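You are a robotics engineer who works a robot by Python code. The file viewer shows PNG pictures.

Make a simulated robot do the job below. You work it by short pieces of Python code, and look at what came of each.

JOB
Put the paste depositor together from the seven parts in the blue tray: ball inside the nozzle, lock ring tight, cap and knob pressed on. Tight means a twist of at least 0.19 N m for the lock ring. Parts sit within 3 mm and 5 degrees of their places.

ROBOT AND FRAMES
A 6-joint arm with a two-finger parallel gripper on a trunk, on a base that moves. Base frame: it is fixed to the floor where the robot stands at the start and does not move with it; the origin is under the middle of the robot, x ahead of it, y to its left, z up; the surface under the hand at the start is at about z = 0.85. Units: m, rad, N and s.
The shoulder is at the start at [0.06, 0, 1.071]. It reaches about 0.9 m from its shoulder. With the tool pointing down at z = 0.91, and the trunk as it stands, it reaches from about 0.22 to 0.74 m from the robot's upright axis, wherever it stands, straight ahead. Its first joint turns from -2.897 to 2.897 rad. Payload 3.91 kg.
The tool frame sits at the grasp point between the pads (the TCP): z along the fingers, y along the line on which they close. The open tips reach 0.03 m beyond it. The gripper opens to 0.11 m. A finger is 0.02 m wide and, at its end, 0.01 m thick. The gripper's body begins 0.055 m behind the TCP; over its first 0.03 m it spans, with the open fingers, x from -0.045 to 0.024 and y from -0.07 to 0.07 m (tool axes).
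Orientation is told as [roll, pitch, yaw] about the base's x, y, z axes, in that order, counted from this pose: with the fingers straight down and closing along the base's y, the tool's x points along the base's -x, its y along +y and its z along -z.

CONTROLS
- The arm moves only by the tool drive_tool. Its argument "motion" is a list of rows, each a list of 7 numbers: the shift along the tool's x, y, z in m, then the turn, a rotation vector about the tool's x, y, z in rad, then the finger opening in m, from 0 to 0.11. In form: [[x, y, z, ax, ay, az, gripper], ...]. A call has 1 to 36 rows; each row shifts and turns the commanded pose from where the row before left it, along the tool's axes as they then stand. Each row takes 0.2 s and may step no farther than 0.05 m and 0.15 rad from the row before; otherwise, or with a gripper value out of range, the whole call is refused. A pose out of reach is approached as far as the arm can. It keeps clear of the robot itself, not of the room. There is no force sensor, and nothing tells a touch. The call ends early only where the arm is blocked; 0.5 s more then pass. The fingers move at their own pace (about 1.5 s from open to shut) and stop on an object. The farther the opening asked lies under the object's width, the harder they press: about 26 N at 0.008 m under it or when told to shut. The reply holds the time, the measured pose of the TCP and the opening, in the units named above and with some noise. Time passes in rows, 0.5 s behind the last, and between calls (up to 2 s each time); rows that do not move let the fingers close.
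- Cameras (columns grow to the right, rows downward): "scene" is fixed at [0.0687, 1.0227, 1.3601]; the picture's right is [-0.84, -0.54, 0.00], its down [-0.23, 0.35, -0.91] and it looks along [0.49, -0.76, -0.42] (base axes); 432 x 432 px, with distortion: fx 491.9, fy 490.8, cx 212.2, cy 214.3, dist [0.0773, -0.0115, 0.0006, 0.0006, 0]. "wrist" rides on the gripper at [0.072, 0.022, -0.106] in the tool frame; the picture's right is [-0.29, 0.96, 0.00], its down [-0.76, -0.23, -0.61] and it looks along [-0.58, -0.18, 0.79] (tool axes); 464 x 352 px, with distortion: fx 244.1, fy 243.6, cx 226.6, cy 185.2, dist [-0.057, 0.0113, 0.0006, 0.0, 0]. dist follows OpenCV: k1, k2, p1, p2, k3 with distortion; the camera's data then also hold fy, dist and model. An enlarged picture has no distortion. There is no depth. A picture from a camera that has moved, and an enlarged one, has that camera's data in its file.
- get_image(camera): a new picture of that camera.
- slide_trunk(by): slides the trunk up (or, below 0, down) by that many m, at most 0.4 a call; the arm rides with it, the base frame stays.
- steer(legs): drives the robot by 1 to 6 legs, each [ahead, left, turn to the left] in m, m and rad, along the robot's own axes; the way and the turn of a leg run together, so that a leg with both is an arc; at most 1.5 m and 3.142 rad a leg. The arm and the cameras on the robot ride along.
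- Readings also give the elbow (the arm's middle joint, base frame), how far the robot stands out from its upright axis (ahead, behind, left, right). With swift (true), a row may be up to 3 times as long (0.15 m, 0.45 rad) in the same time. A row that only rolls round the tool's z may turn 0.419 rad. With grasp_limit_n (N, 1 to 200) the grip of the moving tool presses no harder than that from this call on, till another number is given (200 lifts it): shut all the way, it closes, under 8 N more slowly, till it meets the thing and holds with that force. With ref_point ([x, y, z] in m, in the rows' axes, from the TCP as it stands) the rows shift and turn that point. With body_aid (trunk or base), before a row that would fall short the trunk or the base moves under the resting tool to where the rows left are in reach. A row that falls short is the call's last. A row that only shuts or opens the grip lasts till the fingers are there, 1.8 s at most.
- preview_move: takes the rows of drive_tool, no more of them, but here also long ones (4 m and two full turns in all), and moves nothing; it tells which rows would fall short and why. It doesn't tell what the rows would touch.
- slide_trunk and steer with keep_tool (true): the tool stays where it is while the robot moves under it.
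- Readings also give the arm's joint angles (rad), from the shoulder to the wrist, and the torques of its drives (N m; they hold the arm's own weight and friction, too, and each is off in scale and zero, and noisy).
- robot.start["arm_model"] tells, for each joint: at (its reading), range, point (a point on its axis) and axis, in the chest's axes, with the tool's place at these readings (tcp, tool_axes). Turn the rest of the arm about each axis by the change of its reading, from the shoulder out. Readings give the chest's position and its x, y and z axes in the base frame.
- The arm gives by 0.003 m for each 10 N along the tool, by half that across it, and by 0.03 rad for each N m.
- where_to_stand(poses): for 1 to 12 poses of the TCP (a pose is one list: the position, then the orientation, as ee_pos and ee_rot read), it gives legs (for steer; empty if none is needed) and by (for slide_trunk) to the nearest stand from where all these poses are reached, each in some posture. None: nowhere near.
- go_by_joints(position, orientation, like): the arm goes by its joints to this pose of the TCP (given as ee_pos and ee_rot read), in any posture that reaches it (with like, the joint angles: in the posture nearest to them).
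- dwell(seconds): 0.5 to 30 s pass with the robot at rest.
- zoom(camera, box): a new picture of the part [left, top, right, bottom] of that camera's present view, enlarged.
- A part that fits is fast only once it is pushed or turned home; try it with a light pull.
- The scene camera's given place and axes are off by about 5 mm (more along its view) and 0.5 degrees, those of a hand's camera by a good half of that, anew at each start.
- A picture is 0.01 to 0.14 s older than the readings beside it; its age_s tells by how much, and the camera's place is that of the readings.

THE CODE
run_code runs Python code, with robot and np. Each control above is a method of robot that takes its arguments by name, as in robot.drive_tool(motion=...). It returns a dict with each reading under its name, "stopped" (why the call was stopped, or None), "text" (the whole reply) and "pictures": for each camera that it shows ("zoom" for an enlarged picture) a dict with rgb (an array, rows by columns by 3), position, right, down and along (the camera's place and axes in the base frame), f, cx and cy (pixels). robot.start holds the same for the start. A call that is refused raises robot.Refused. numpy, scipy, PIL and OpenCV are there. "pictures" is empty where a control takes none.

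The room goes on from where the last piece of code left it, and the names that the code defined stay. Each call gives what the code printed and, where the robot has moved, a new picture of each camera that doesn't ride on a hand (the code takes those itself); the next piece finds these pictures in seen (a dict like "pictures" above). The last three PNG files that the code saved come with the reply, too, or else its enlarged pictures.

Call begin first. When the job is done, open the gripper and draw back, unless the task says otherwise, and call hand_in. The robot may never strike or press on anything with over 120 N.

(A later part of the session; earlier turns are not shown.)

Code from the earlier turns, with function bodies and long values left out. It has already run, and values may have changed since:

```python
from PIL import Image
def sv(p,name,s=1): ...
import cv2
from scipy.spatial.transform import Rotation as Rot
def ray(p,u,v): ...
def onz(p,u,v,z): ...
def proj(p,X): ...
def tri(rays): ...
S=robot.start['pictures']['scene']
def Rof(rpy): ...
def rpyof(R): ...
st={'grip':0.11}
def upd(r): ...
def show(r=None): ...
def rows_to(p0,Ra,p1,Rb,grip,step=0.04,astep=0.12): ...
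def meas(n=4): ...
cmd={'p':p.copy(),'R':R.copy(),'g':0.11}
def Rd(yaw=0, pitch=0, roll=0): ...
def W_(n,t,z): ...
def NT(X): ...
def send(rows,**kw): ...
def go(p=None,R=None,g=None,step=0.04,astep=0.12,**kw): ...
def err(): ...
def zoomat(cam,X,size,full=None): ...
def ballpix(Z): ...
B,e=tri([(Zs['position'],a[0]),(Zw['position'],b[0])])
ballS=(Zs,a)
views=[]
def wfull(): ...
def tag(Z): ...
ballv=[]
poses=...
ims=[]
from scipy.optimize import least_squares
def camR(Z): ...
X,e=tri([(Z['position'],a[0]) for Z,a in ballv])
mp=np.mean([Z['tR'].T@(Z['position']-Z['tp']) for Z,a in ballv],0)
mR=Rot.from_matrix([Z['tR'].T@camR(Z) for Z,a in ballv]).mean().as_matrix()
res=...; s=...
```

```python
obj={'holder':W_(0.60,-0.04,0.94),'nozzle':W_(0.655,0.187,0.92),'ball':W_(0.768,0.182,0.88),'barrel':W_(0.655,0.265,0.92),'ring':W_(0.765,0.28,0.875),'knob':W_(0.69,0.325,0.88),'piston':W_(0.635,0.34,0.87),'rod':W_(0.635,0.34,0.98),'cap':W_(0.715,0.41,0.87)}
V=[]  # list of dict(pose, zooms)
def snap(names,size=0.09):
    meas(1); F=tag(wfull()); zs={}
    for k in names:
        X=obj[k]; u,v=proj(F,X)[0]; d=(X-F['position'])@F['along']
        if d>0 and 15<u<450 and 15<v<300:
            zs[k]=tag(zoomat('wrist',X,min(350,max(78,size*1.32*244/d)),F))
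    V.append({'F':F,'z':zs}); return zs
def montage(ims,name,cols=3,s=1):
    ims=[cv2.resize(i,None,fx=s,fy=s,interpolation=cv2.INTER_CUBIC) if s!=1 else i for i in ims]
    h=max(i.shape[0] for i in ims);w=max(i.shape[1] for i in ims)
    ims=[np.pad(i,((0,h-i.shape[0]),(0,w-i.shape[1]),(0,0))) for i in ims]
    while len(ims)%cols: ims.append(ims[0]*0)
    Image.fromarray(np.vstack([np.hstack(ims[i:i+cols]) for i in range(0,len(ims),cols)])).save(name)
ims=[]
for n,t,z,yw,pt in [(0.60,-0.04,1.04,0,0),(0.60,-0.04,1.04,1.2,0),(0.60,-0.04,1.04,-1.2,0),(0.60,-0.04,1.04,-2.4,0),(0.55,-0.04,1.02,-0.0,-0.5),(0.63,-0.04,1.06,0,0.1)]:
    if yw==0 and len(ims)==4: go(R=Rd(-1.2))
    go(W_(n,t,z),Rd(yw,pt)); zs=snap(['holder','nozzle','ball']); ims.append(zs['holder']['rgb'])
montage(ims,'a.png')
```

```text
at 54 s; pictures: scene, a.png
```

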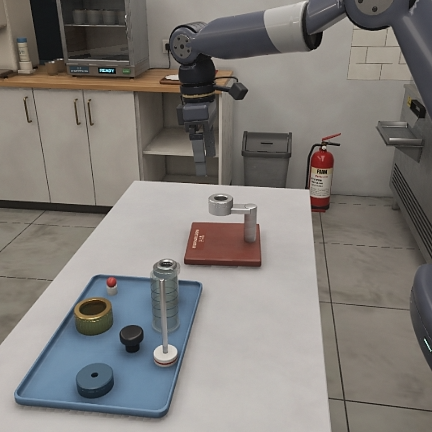

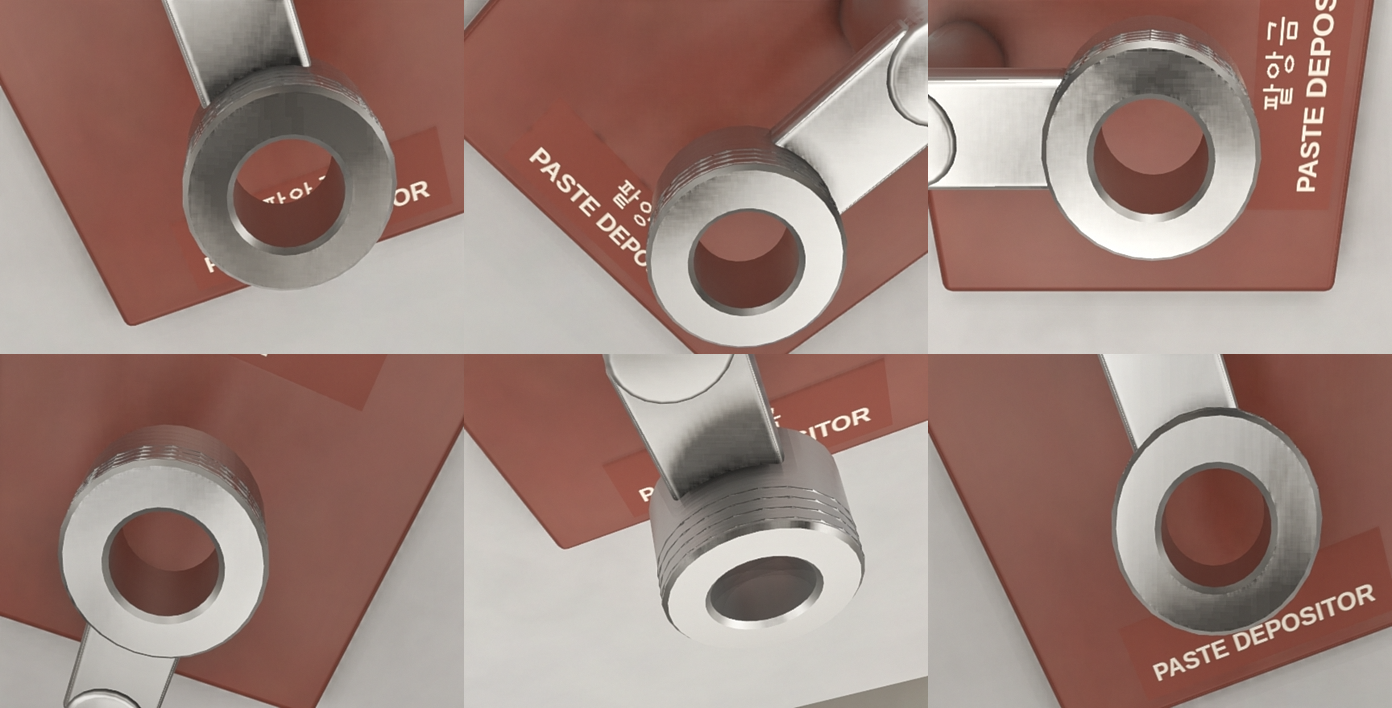

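```python
go(W_(0.62,0.05,1.08),Rd())
names=['nozzle','ball','barrel','ring','knob','piston','rod','cap']
i0=len(V)
for n,t,z,yw,pt in [(0.65,0.17,1.05,0,0),(0.66,0.17,1.05,1.3,0),(0.70,0.26,1.07,0,0),(0.70,0.30,1.07,-1.3,0),(0.69,0.38,1.07,0,0),(0.66,0.28,1.07,1.0,0),(0.58,0.27,1.07,0,-0.4)]:
    go(W_(n,t,z),Rd(yw,pt)); zs=snap(names); print(list(zs))
SZ={k:zoomat('scene',X,72) for k,X in obj.items()}
montage([v['F']['rgb'] for v in V[i0:]],'a.png')
montage([v['z'][k]['rgb'] for k in ['nozzle','barrel'] for v in V[i0:] if k in v['z']],'b.png',4)
montage([SZ[k]['rgb'] for k in SZ],'c.png')
```

```text
['nozzle', 'ball', 'barrel', 'ring', 'knob', 'piston', 'cap']
['nozzle', 'ball', 'barrel', 'ring', 'knob', 'piston', 'rod', 'cap']
['nozzle', 'ball', 'barrel', 'ring', 'knob', 'cap']
['nozzle', 'ball', 'barrel', 'ring', 'knob', 'piston', 'rod']
['nozzle', 'ball', 'barrel', 'ring', 'knob', 'piston', 'rod', 'cap']
['nozzle', 'ball', 'barrel', 'ring', 'knob', 'piston', 'rod', 'cap']
['nozzle', 'ball', 'barrel', 'ring', 'knob', 'piston', 'rod', 'cap']
at 76 s; pictures: scene, a.png, b.png, c.png
```

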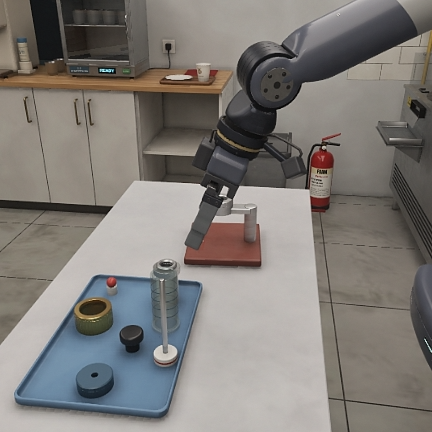

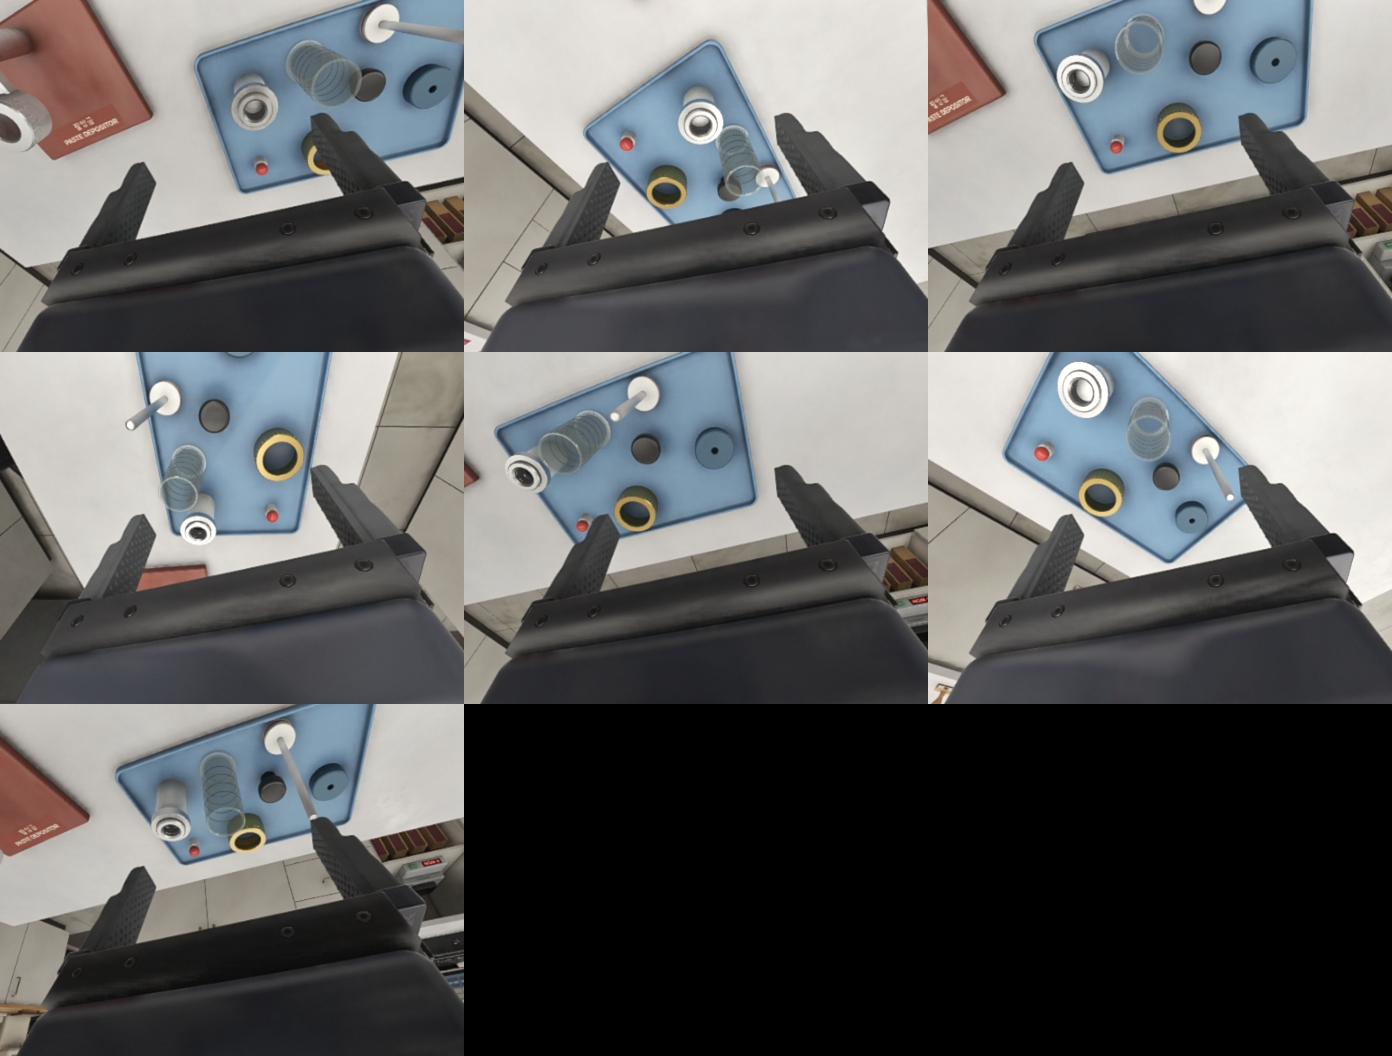

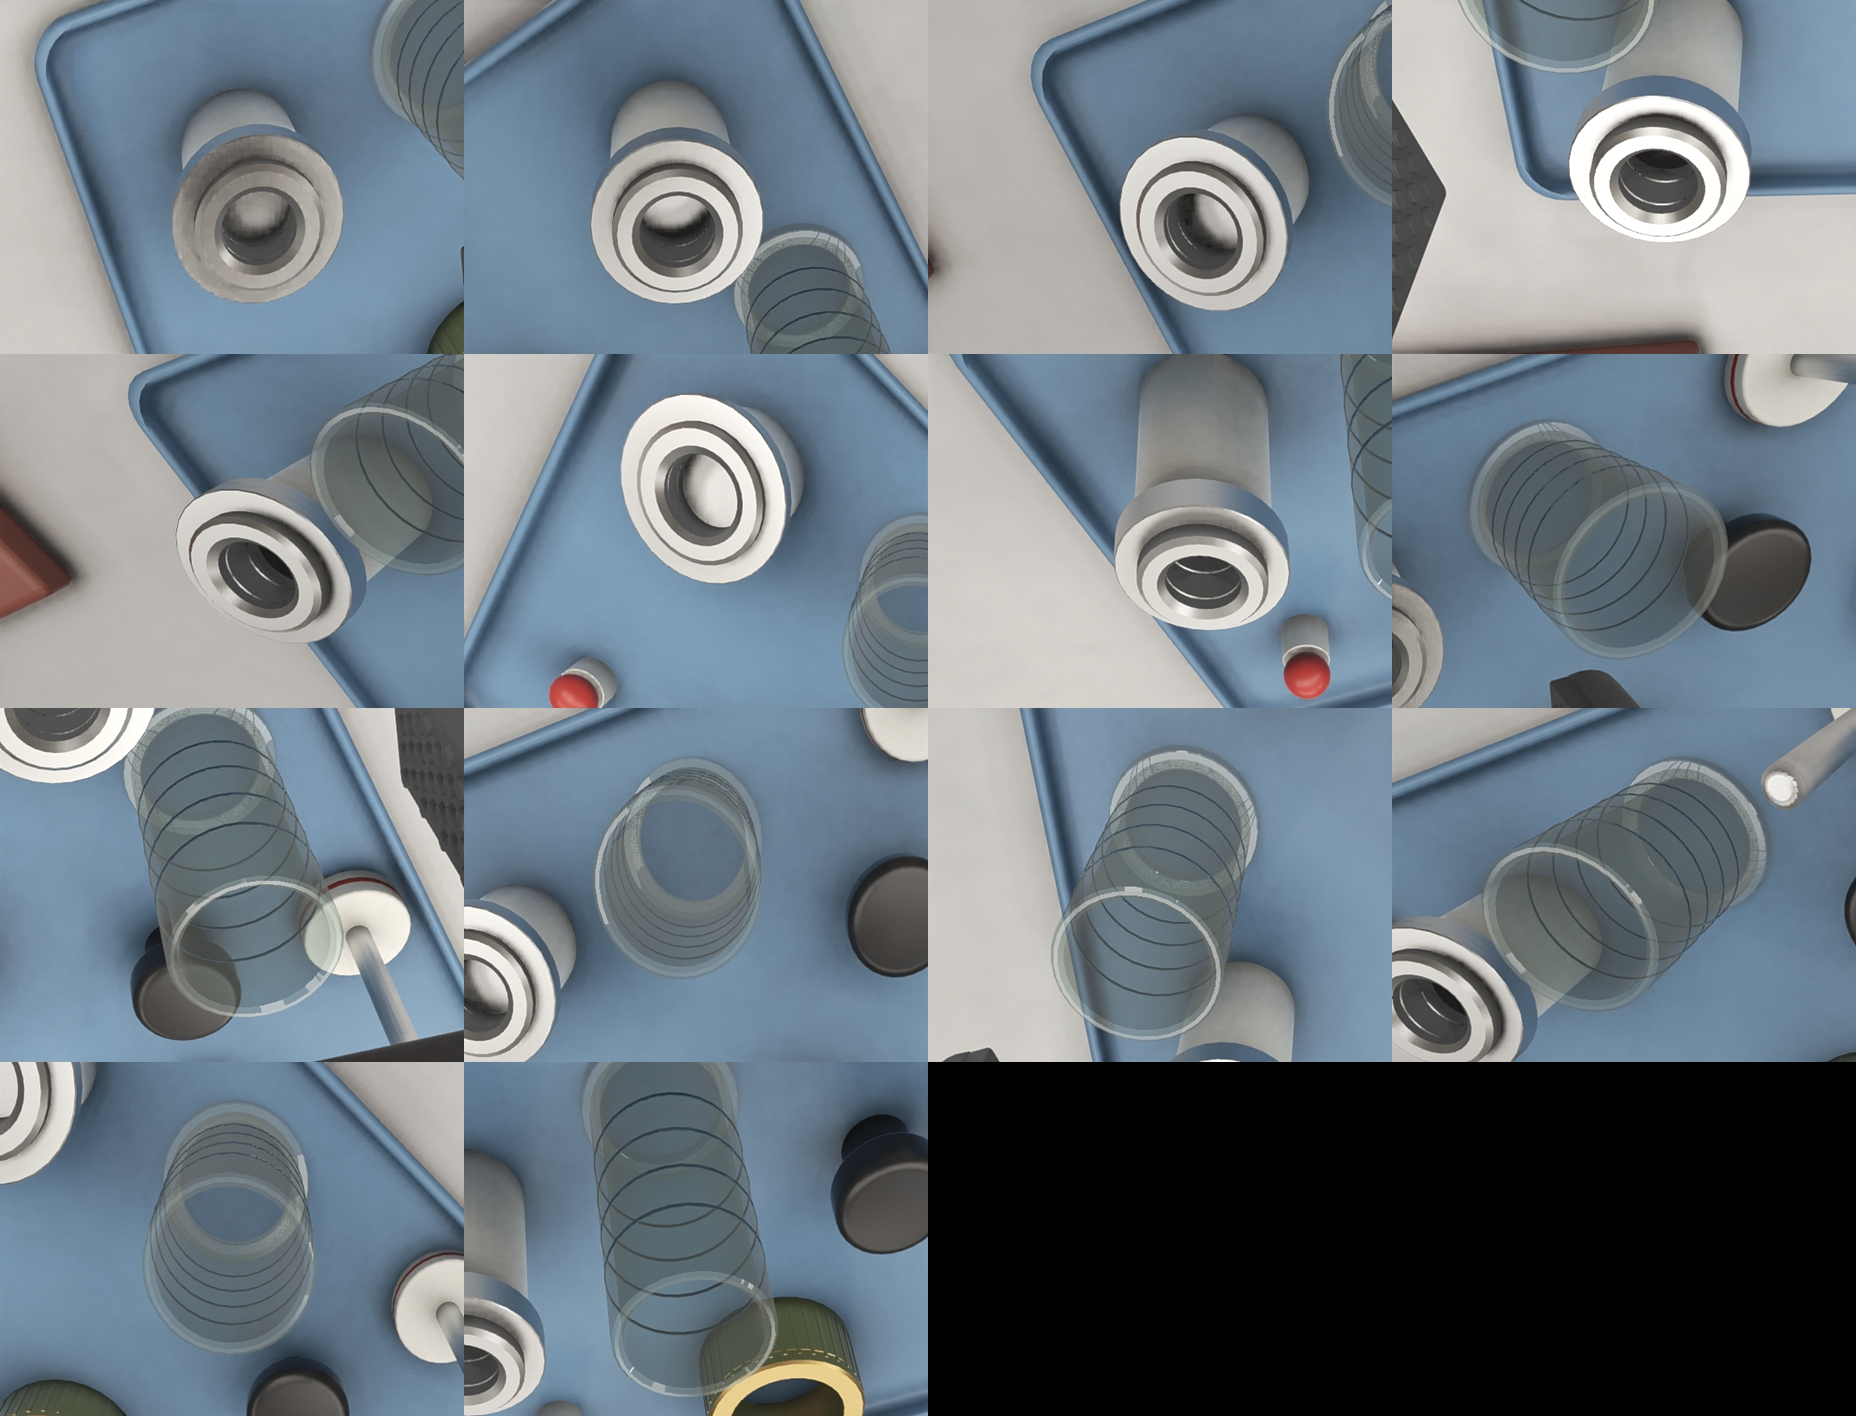

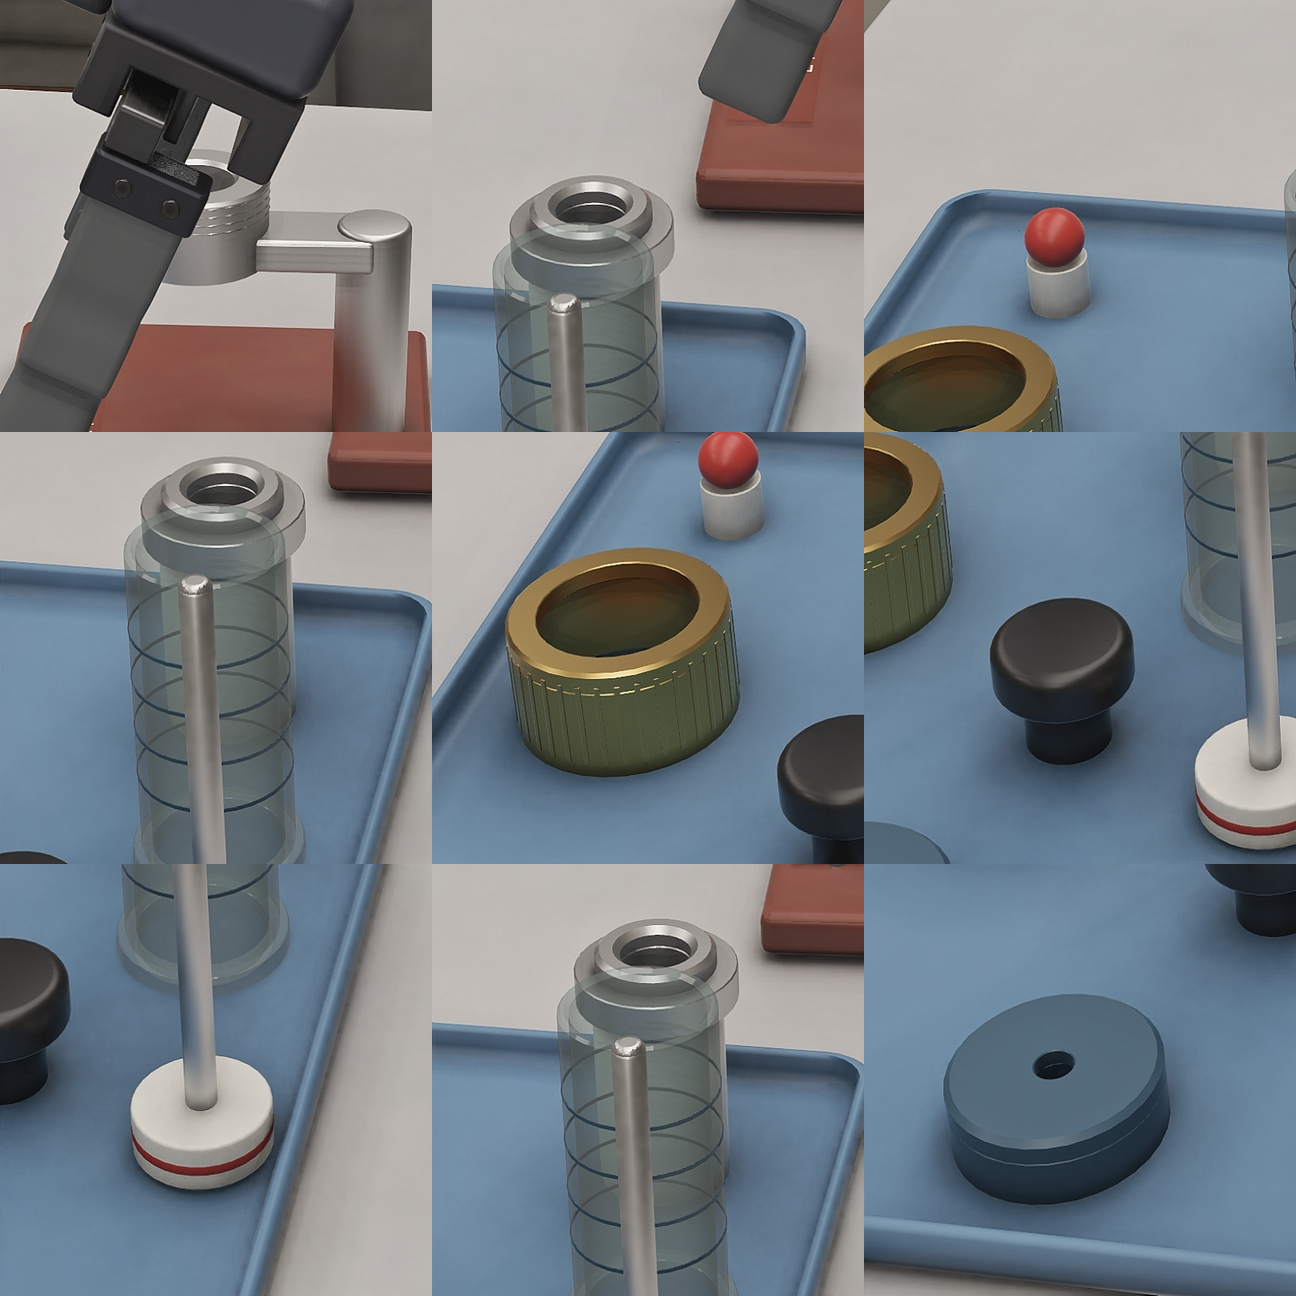

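```python
go(W_(0.55,0.15,1.15),Rd())
SZ['holder']=zoomat('scene',obj['holder'],72)
clicks={'holder':{0:(289,193),1:(282,262),2:(223,157),3:(163,208),4:(301,238),5:(289,173)},
'nozzle':{6:(256,230),7:(212,236),8:(270,229),9:(270,180),10:(255,218),11:(234,140),12:(275,229)},
'barrel':{6:(250,218),7:(255,239),8:(212,180),9:(212,254),10:(180,220),11:(229,201),12:(229,271)}}
for k,c in clicks.items():
    X,e=tri([ray(V[i]['z'][k],*uv) for i,uv in c.items()]); print(k,NT(X),np.array(e)*1000)
sel={'ring':[7,8,9,11],'knob':[8,9,10,11],'cap':[6,8,10,12],'rod':[9,10,11,12],'piston':[9,10,11,12]}
montage([V[i]['z'][k]['rgb'] for k in ['ring','knob','cap'] for i in sel[k]],'a.png',4)
montage([V[i]['z'][k]['rgb'] for k in ['rod','piston'] for i in sel[k]],'b.png',4)
sv(SZ['holder'],'c.png',2)
```

```text
holder [ 0.5971 -0.025   0.9665] [0.8994 0.6968 0.491  1.09   1.1767 1.7213]
nozzle [0.666  0.1931 0.9285] [2.8016 1.2485 1.1141 0.7561 2.0566 1.7089 0.8566]
barrel [0.6541 0.2613 0.9522] [1.312  1.4051 2.4843 1.0479 1.8139 2.1666 0.7205]
at 77 s; pictures: scene, a.png, b.png, c.png
```

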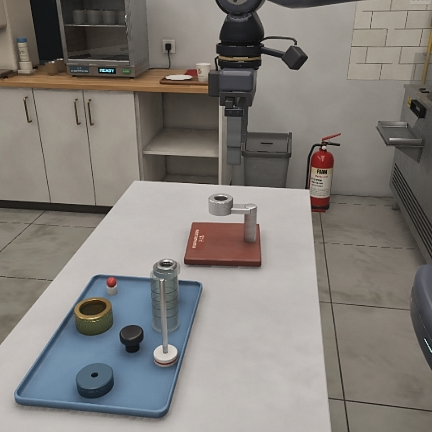

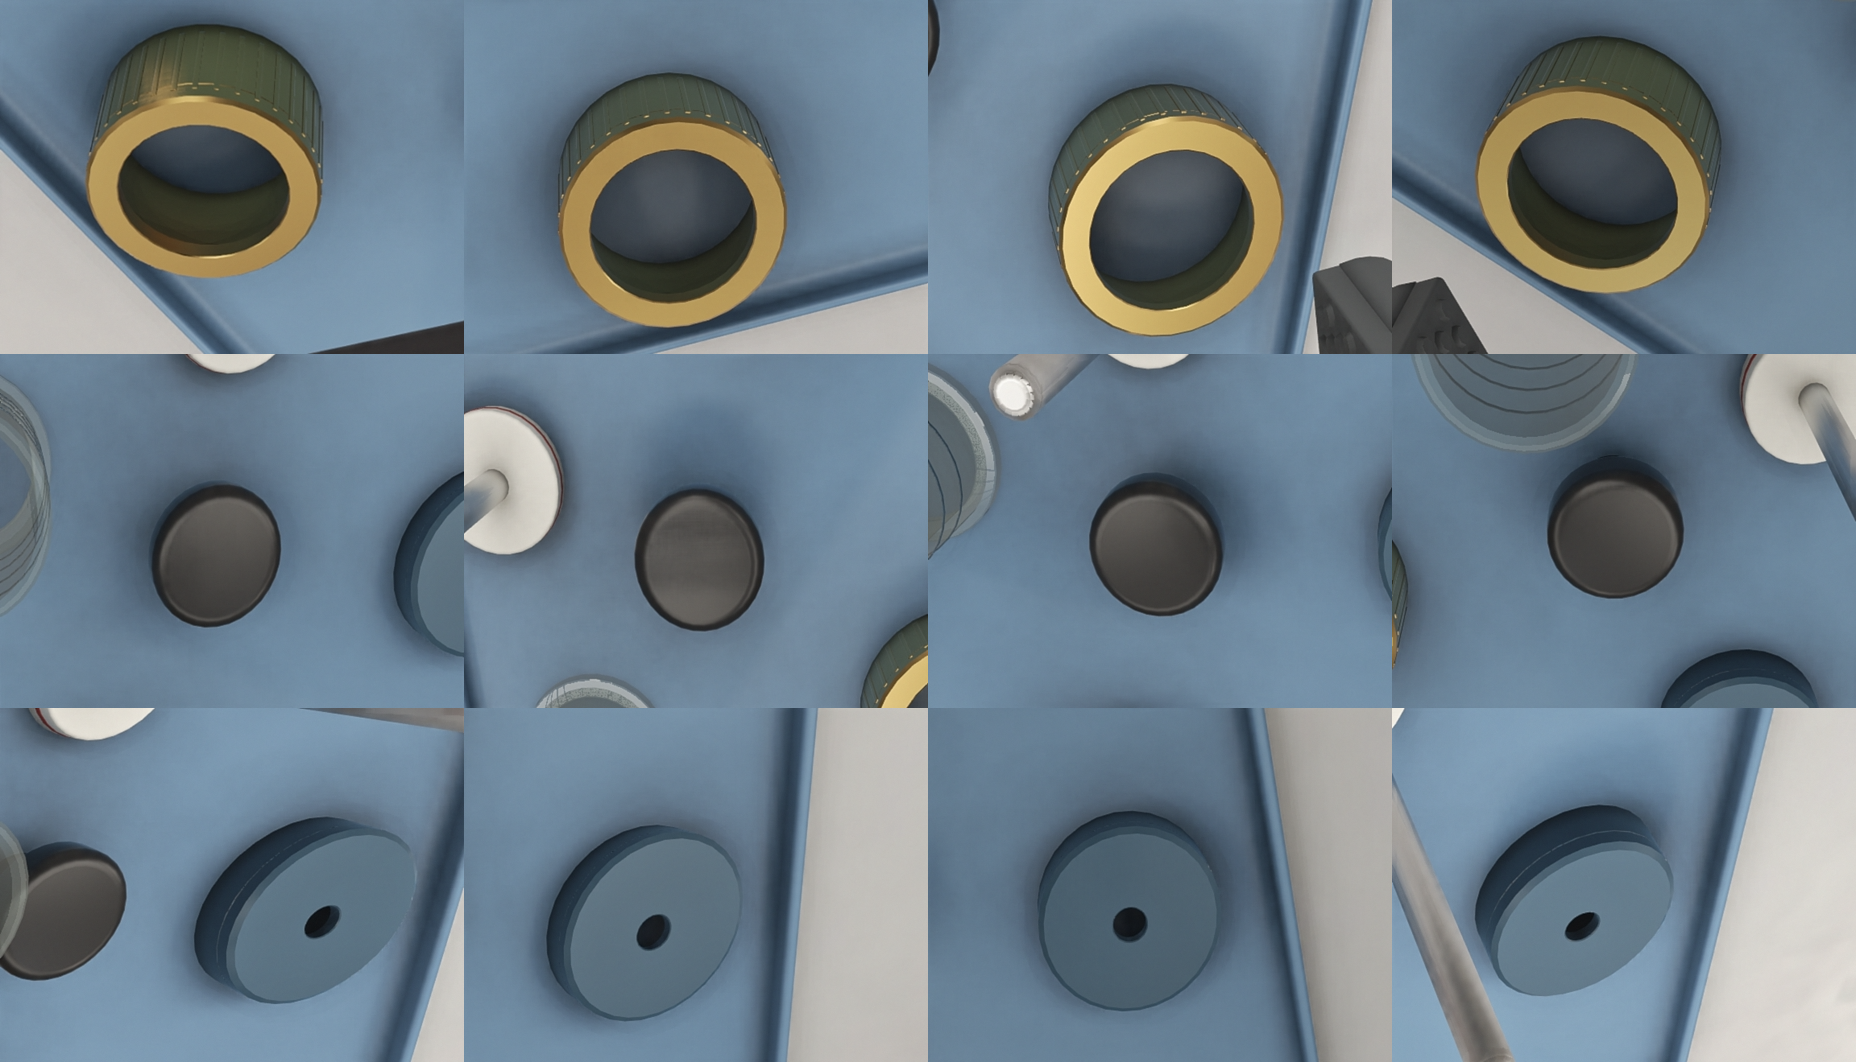

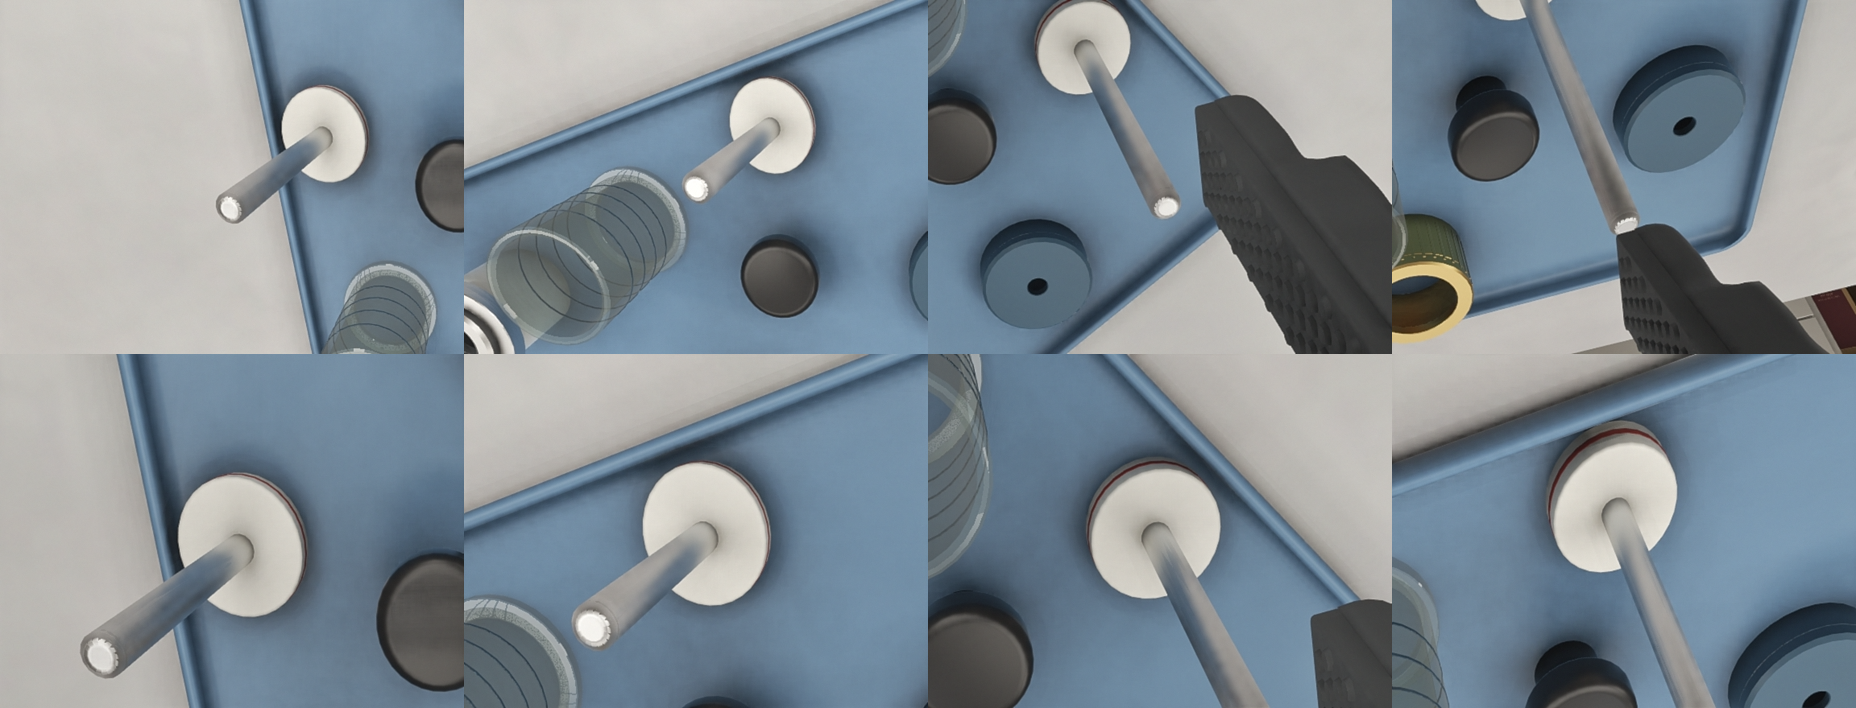

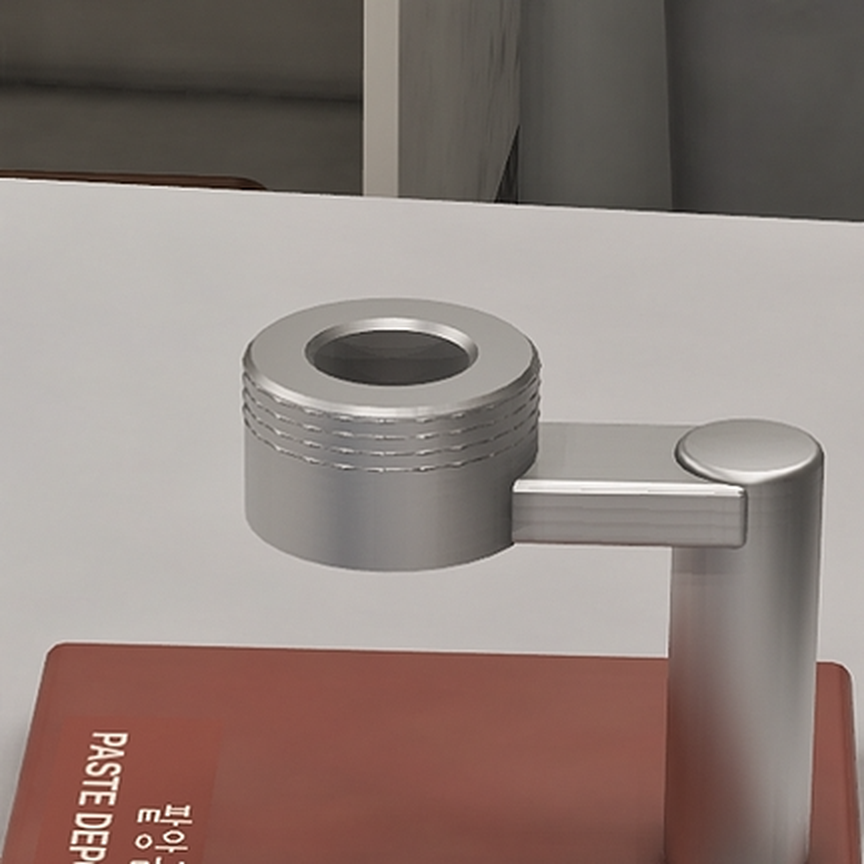

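```python
from scipy.ndimage import map_coordinates,gaussian_filter
from scipy.optimize import minimize
clicks.update({'ring':{7:(203,185),8:(209,225),9:(243,229),11:(200,193)},
'knob':{8:(218,204),9:(235,209),10:(229,200),11:(223,188)},
'cap':{6:(322,213),8:(189,224),10:(202,216),12:(189,218)},
'rod':{9:(230,208),10:(232,188),11:(238,207),12:(234,226)},
'piston':{9:(241,194),10:(241,182),11:(227,181),12:(224,158)}})
sclk={'holder':(196,175.5),'nozzle':(158,203),'barrel':(206,118),'ring':(186,177),'knob':(199,203),'cap':(189,201),'rod':(196,178),'piston':(201,236)}
def circ(c,r,th): return np.array(c)+r*np.c_[np.cos(th),np.sin(th),0*th]
def edgescore(Z,c,r,th):
    if '_g' not in Z: Z['_g']=gaussian_filter(Z['rgb'].astype(float),(0.8,0.8,0))
    a=proj(Z,circ(c,r,th)); b=proj(Z,circ(c,r,th+0.01)); tg=b-a; nr=np.c_[tg[:,1],-tg[:,0]]; nr/=np.linalg.norm(nr,axis=1)[:,None]
    f=lambda q:np.stack([map_coordinates(Z['_g'][...,k],[q[:,1],q[:,0]],order=1,mode='nearest') for k in range(3)],1)
    d=np.linalg.norm(f(a+nr*0.8)-f(a-nr*0.8),axis=1)
    return np.mean(np.sqrt(d+1))
def fitc(Z,c,r,th=None,rng=0.0012,rr=0.0012,fixr=False):
    th=np.linspace(0,2*np.pi,120,endpoint=False) if th is None else th
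    c=np.array(c,float); best=[]
    gs=np.linspace(-rng,rng,7)
    for dr in ([0] if fixr else np.linspace(-rr,rr,7)):
        for dx in gs:
            for dy in gs: best.append((edgescore(Z,c+[dx,dy,0],r+dr,th),dx,dy,dr))
    best.sort(reverse=True); out=[]
    for b in best[:3]:
        x0=np.array(b[1:])*1000
        s=minimize(lambda x:-edgescore(Z,c+[x[0]/1000,x[1]/1000,0],r+(0 if fixr else x[2]/1000),th),x0,method='Nelder-Mead',options=dict(initial_simplex=np.vstack([x0,x0+0.2*np.eye(3)]),xatol=0.01,fatol=1e-4))
        out.append((s.fun,s.x/1000))
    f,x=min(out,key=lambda o:o[0]); return c+[x[0],x[1],0],r+(0 if fixr else x[2]),-f
def draw(Z,circs,s=1,col=(0,255,0)):
    im=cv2.resize(Z['rgb'],None,fx=s,fy=s,interpolation=cv2.INTER_CUBIC) if s!=1 else Z['rgb'].copy()
    for cr in circs:
        c,r=cr[:2]; cl=cr[2] if len(cr)>2 else col
        for q in proj(Z,circ(c,r,np.linspace(0,2*np.pi,48,endpoint=False))):
            cv2.circle(im,(int(round((q[0]+.5)*s-.5)),int(round((q[1]+.5)*s-.5))),1,cl,-1)
    return im
P0={}
for k,c in clicks.items():
    X,e=tri([ray(V[i]['z'][k],*uv) for i,uv in c.items()]); P0[k]=X; print(k,NT(X),np.array(e)*1000)
rad={'holder':0.0138,'nozzle':0.0115,'barrel':0.020,'ring':0.0215,'cap':0.005,'piston':0.0168}
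obs=[];ims=[]
for k,c in clicks.items():
    for i,uv in list(c.items())+[('S',sclk[k])]:
        Z=SZ[k] if i=='S' else V[i]['z'][k]
        X=onz(Z,*uv,P0[k][2]); r=None
        if k in rad:
            X,r,sc=fitc(Z,X,rad[k]); ims.append(draw(Z,[(X,r)])[:354,:432]); print(k,i,NT(X),round(r*1000,2),round(sc,1))
        obs.append((k,i,Z,X,r))
montage(ims,'a.png',7,0.65)
```

```text
holder [ 0.5971 -0.025   0.9665] [0.8994 0.6968 0.491  1.09   1.1767 1.7213]
nozzle [0.666  0.1931 0.9285] [2.8016 1.2485 1.1141 0.7561 2.0566 1.7089 0.8566]
barrel [0.6541 0.2613 0.9522] [1.312  1.4051 2.4843 1.0479 1.8139 2.1666 0.7205]
ring [0.7679 0.2721 0.8871] [1.5774 1.9109 0.8548 1.5916]
knob [0.6915 0.3215 0.8887] [1.7088 1.9239 2.2788 1.1911]
cap [0.7229 0.4003 0.8695] [0.9158 0.3554 0.9972 1.1765]
rod [0.6365 0.3388 0.9944] [1.7954 2.1887 1.1595 0.7939]
piston [0.6363 0.339  0.8712] [1.7142 2.081  1.0283 0.5188]
holder 0 [ 0.5974 -0.0261  0.9665] 12.82 6.2
holder 1 [ 0.5972 -0.0238  0.9665] 14.26 10.4
holder 2 [ 0.597  -0.0264  0.9665] 14.41 7.8
holder 3 [ 0.5948 -0.0248  0.9665] 14.33 8.7
holder 4 [ 0.5943 -0.0259  0.9665] 12.55 9.5
holder 5 [ 0.5993 -0.0249  0.9665] 14.35 6.7
holder S [ 0.604  -0.0133  0.9665] 14.77 8.6
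nozzle 6 [0.6673 0.1911 0.9285] 11.93 7.3
nozzle 7 [0.6651 0.1943 0.9285] 11.93 10.9
nozzle 8 [0.6684 0.1923 0.9285] 11.9 10.5
nozzle 9 [0.6647 0.1919 0.9285] 10.08 8.8
nozzle 10 [0.6665 0.1957 0.9285] 9.98 8.4
nozzle 11 [0.6656 0.1951 0.9285] 11.95 11.2
nozzle 12 [0.6667 0.1925 0.9285] 10.0 9.6
nozzle S [0.6696 0.1959 0.9285] 12.1 8.2
barrel 6 [0.6552 0.2591 0.9522] 20.5 4.5
barrel 7 [0.6533 0.2628 0.9522] 19.84 6.5
barrel 8 [0.6566 0.2607 0.9522] 19.83 5.0
barrel 9 [0.6523 0.2592 0.9522] 19.36 6.0
barrel 10 [0.6552 0.2622 0.9522] 18.8 5.3
barrel 11 [0.6537 0.2638 0.9522] 19.87 4.5
barrel 12 [0.6556 0.2606 0.9522] 20.08 5.1
barrel S [0.6567 0.2659 0.9522] 20.95 5.5
ring 7 [0.7679 0.2726 0.8871] 21.21 9.1
ring 8 [0.771  0.2718 0.8871] 21.23 9.2
ring 9 [0.7677 0.2701 0.8871] 21.3 10.3
ring 11 [0.7682 0.2742 0.8871] 21.28 9.5
ring S [0.7723 0.28   0.8871] 21.4 9.6
cap 6 [0.7225 0.3992 0.8695] 4.55 8.7
cap 8 [0.7233 0.4003 0.8695] 4.65 8.4
cap 10 [0.7221 0.4008 0.8695] 4.62 7.7
cap 12 [0.7246 0.4012 0.8695] 4.58 9.3
cap S [0.723  0.4053 0.8695] 4.6 8.6
piston 9 [0.6357 0.337  0.8712] 16.92 9.1
piston 10 [0.6373 0.3406 0.8712] 16.9 9.2
piston 11 [0.6354 0.3395 0.8712] 16.87 9.0
piston 12 [0.6359 0.3382 0.8712] 16.98 8.9
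piston S [0.6366 0.3492 0.8712] 17.17 8.2
at 77 s; pictures: a.png
```

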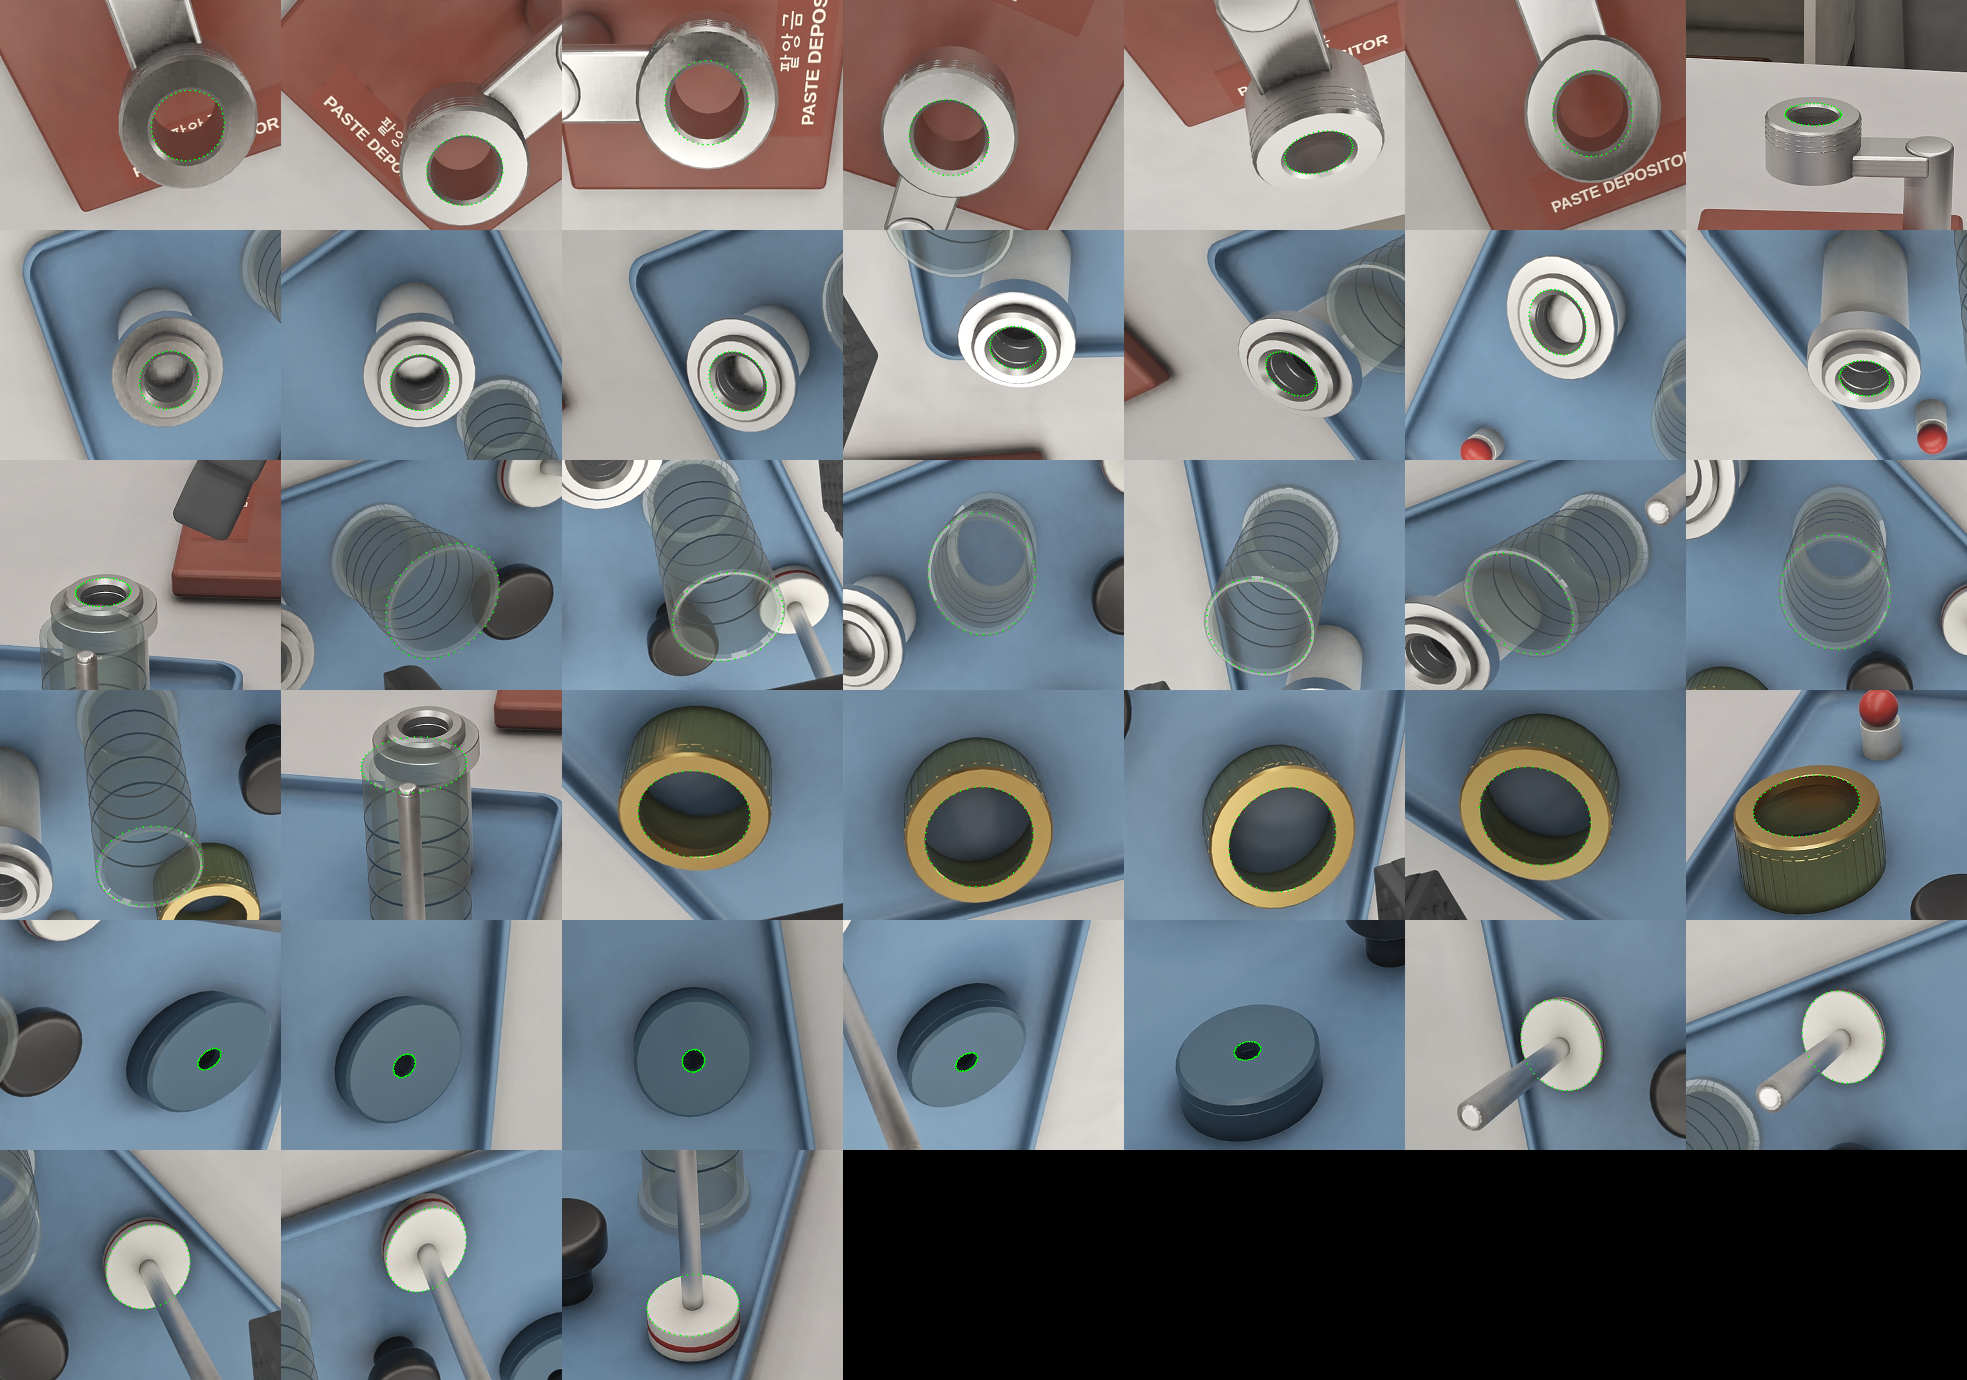

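```python
rad={'holder':0.01435,'nozzle':0.01193,'barrel':0.0199,'ring':0.02125,'cap':0.0046,'piston':0.0169}
obs=[]
for k,c in clicks.items():
    for i,uv in list(c.items())+[('S',sclk[k])]:
        Z=SZ[k] if i=='S' else V[i]['z'][k]
        X=onz(Z,*uv,P0[k][2]); r=None
        if k in rad:
            r0=rad[k]*(1.02 if i=='S' else 1)
            X,r,sc=fitc(Z,X,r0,fixr=True,rng=0.0009)
            if k!='barrel': X,r,sc=fitc(Z,X,r0,rng=0.0001,rr=0.0001)
            else: r=None
        d=X-Z['position']; L=np.linalg.norm(d)
        obs.append((k,i,camR(Z).T@d/L,None if r is None else r/L,0.0002 if r is not None else 0.0006))
for i,v in enumerate(V):
    if 'ball' in v['z'] and i in(6,7,8,9,11,12):
        a=ballpix(v['z']['ball'])
        if a: obs.append(('ball',i,camR(v['z']['ball']).T@a[0],a[1],0.0002))
allv={i:v['F'] for i,v in enumerate(V)}
for j,(Z,a) in enumerate(ballv):
    allv[100+j]=Z; obs.append(('ball',100+j,camR(Z).T@a[0],a[1],0.0002))
obs.append(('ball','S',camR(ballS[0]).T@ballS[1][0],ballS[1][1],0.0002))
P0['ball']=W_(0.768,0.182,0.88); rad['ball']=0.0086
MP=np.array([0.072,0.022,-0.106])
mR=Rot.from_matrix([Z['tR'].T@camR(Z) for Z in allv.values()]).mean().as_matrix()
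MP=np.mean([Z['tR'].T@(Z['position']-Z['tp']) for Z in allv.values()],0);print(MP)
def toolpose(Z):
    R=Rot.from_matrix([camR(Z)@mR.T,Z['tR']]).mean().as_matrix()
    return (Z['position']-R@MP+Z['tp'])/2,R
TP={i:toolpose(Z) for i,Z in allv.items()}
vk=list(allv);ok=list(P0)
def unpack(x):
    he=x[:6];sc=x[6:12];vp=x[12:12+6*len(vk)].reshape(-1,6);ob=x[12+6*len(vk):].reshape(-1,4);return he,sc,vp,ob
def cams(x):
    he,sc,vp,ob=unpack(x); C={}
    Rm=mR@Rot.from_rotvec(he[3:]).as_matrix(); pm=MP+he[:3]
    dR=Rot.from_rotvec(vp[:,3:]).as_matrix()
    for j,i in enumerate(vk):
        p,R=TP[i]; R=dR[j]@R; C[i]=(p+vp[j,:3]+R@pm,R@Rm)
    C['S']=(S['position']+sc[:3],Rot.from_rotvec(sc[3:]).as_matrix()@camR(S)); return C
def res(x):
    he,sc,vp,ob=unpack(x); C=cams(x); out=[]
    for k,i,d,a,sg in obs:
        o,R=C[i]; q=ob[ok.index(k)]; v=q[:3]-o; L=np.linalg.norm(v)
        out+=list((v/L-R@d)*L/(sg*(1.5 if i=='S' else 1)))+[0 if a is None else (a*L-q[3])/0.00012]
    return np.r_[out,he[:3]/0.004,he[3:]/0.005,sc[:3]/0.007,sc[3:]/0.009,(vp[:,:3]/0.0006).ravel(),(vp[:,3:]/0.001).ravel(),(ob[:,3]-[rad.get(k,0) for k in ok])/0.01]
x0=np.r_[np.zeros(12+6*len(vk)),np.array([np.r_[P0[k],rad.get(k,0)] for k in ok]).ravel()]
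s=least_squares(res,x0,x_scale=1e-3,loss='soft_l1',f_scale=2)
he,sc,vp,ob=unpack(s.x); sd=np.sqrt(np.diag(np.linalg.inv(s.jac.T@s.jac)))
print(s.cost,len(s.fun),len(x0));print('he',he,sd[:6]);print('sc',sc,sd[6:12]);print(vp.std(0))
for k,q,e in zip(ok,ob,unpack(sd)[3]): print(k,NT(q[:3]),q[3].round(5),e*1000)
for o,f in zip(obs,s.fun[:4*len(obs)].reshape(-1,4)):
    if np.abs(f).max()>1.8: print(o[0],o[1],f)
```

```text
[ 0.0716  0.0224 -0.1062]
80.2134230747262 409 180
he [ 0.0054  0.002  -0.0057 -0.0037 -0.0011 -0.0017] [0.0006 0.0004 0.0011 0.0021 0.0015 0.0015]
sc [-0.0001 -0.0016  0.0003  0.0001 -0.0039 -0.0103] [0.0022 0.0018 0.0028 0.0024 0.0034 0.0018]
[0.0003 0.0003 0.0002 0.0002 0.0002 0.0005]
holder [ 0.596  -0.0242  0.9653] 0.0149 [0.3054 0.2966 1.0362 0.0671]
nozzle [0.6633 0.1923 0.93  ] 0.01217 [0.2745 0.2614 1.0419 0.054 ]
barrel [0.6508 0.2616 0.9543] 0.0199 [ 0.3965  0.3673  1.123  10.    ]
ring [0.7678 0.2726 0.888 ] 0.02165 [0.3306 0.329  1.1203 0.074 ]
knob [0.6892 0.3225 0.8868] -0.0 [ 0.4808  0.4497  1.3574 10.    ]
cap [0.7183 0.4021 0.8724] 0.00462 [0.4687 0.4792 1.1404 0.056 ]
rod [0.633  0.3404 0.9944] 0.0 [ 0.5073  0.4701  1.1668 10.    ]
piston [0.633  0.3402 0.8686] 0.01735 [0.4193 0.3727 1.0889 0.0668]
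ball [0.7679 0.1823 0.8782] 0.0086 [0.2824 0.2634 1.0953 0.0362]
nozzle 9 [-1.6797 -7.4367  5.2515  1.5406]
nozzle 10 [9.7617 0.6376 4.5707 1.485 ]
at 77 s; pictures: none, as the robot has not moved
```

```python
obs=[o for o in obs if not(o[0]=='nozzle' and o[1] in(9,10))]
s=least_squares(res,s.x,x_scale=1e-3,loss='soft_l1',f_scale=2); he,sc,vp,ob=unpack(s.x); print(s.cost,he,sc)
P={k:q[:3].copy() for k,q in zip(ok,ob)}
for k,q in zip(ok,ob): print(k,NT(q[:3]),q[3].round(5))
CC=cams(s.x); HE=he.copy()
Rm=mR@Rot.from_rotvec(HE[3:]).as_matrix(); pm=MP+HE[:3]
def setcam(Z,o,R):
    Z=dict(Z); Z['position']=o;Z['right'],Z['down'],Z['along']=R.T; return Z
def calS(Z): return setcam(Z,*CC['S'])
def calT(Z): return setcam(Z,pm,Rm)       # camera in the tool frame
def calW(Z):
    p,R=toolpose(Z); Z=setcam(Z,p+R@pm,R@Rm); Z['tool']=(p,R); return Z
Sc=calS(S)
def szoom(X,size=72): return calS(zoomat('scene',X,size,Sc))
def dots(Z,X,s=1,col=(0,255,0),im=None):
    if im is None: im=cv2.resize(Z['rgb'],None,fx=s,fy=s,interpolation=cv2.INTER_CUBIC)
    for q in proj(Z,X): cv2.circle(im,(int(round((q[0]+.5)*s-.5)),int(round((q[1]+.5)*s-.5))),2,col,-1)
    return im
def fingerpts(g):
    return np.array([[x,sg*g/2,z] for sg in(-1,1) for x in(-0.01,0.01) for z in np.linspace(-0.02,0.03,11)])
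go(W_(0.6,0.08,1.02),Rd(np.pi/2*0),g=0.04); go(); go(); meas(1)
F=tag(wfull()); Z=zoomat('wrist',np.array([0,0,0.015]),170,calT(F))
im1=dots(calT(Z),fingerpts(st['gap']),2)
p,R=toolpose(F); Zs=szoom(p); im2=dots(Zs,p+fingerpts(st['gap'])@R.T,2)
montage([im1,im2],'a.png',2); print(st['gap'])
```

```text
19.468942532041677 [ 0.0051  0.0015 -0.0057 -0.0021  0.0001 -0.0008] [ 0.     -0.0003  0.0014 -0.0007 -0.002  -0.0103]
holder [ 0.596  -0.0243  0.9656] 0.01488
nozzle [0.6631 0.1922 0.9307] 0.01209
barrel [0.6509 0.2616 0.9541] 0.0199
ring [0.7679 0.2728 0.8876] 0.02167
knob [0.6892 0.3226 0.8863] 0.0
cap [0.7183 0.4024 0.8723] 0.00463
rod [0.6331 0.3405 0.9943] -0.0
piston [0.633  0.3404 0.8682] 0.01737
ball [0.768  0.1824 0.8779] 0.00861
0.0405
at 80 s; pictures: scene, a.png
```

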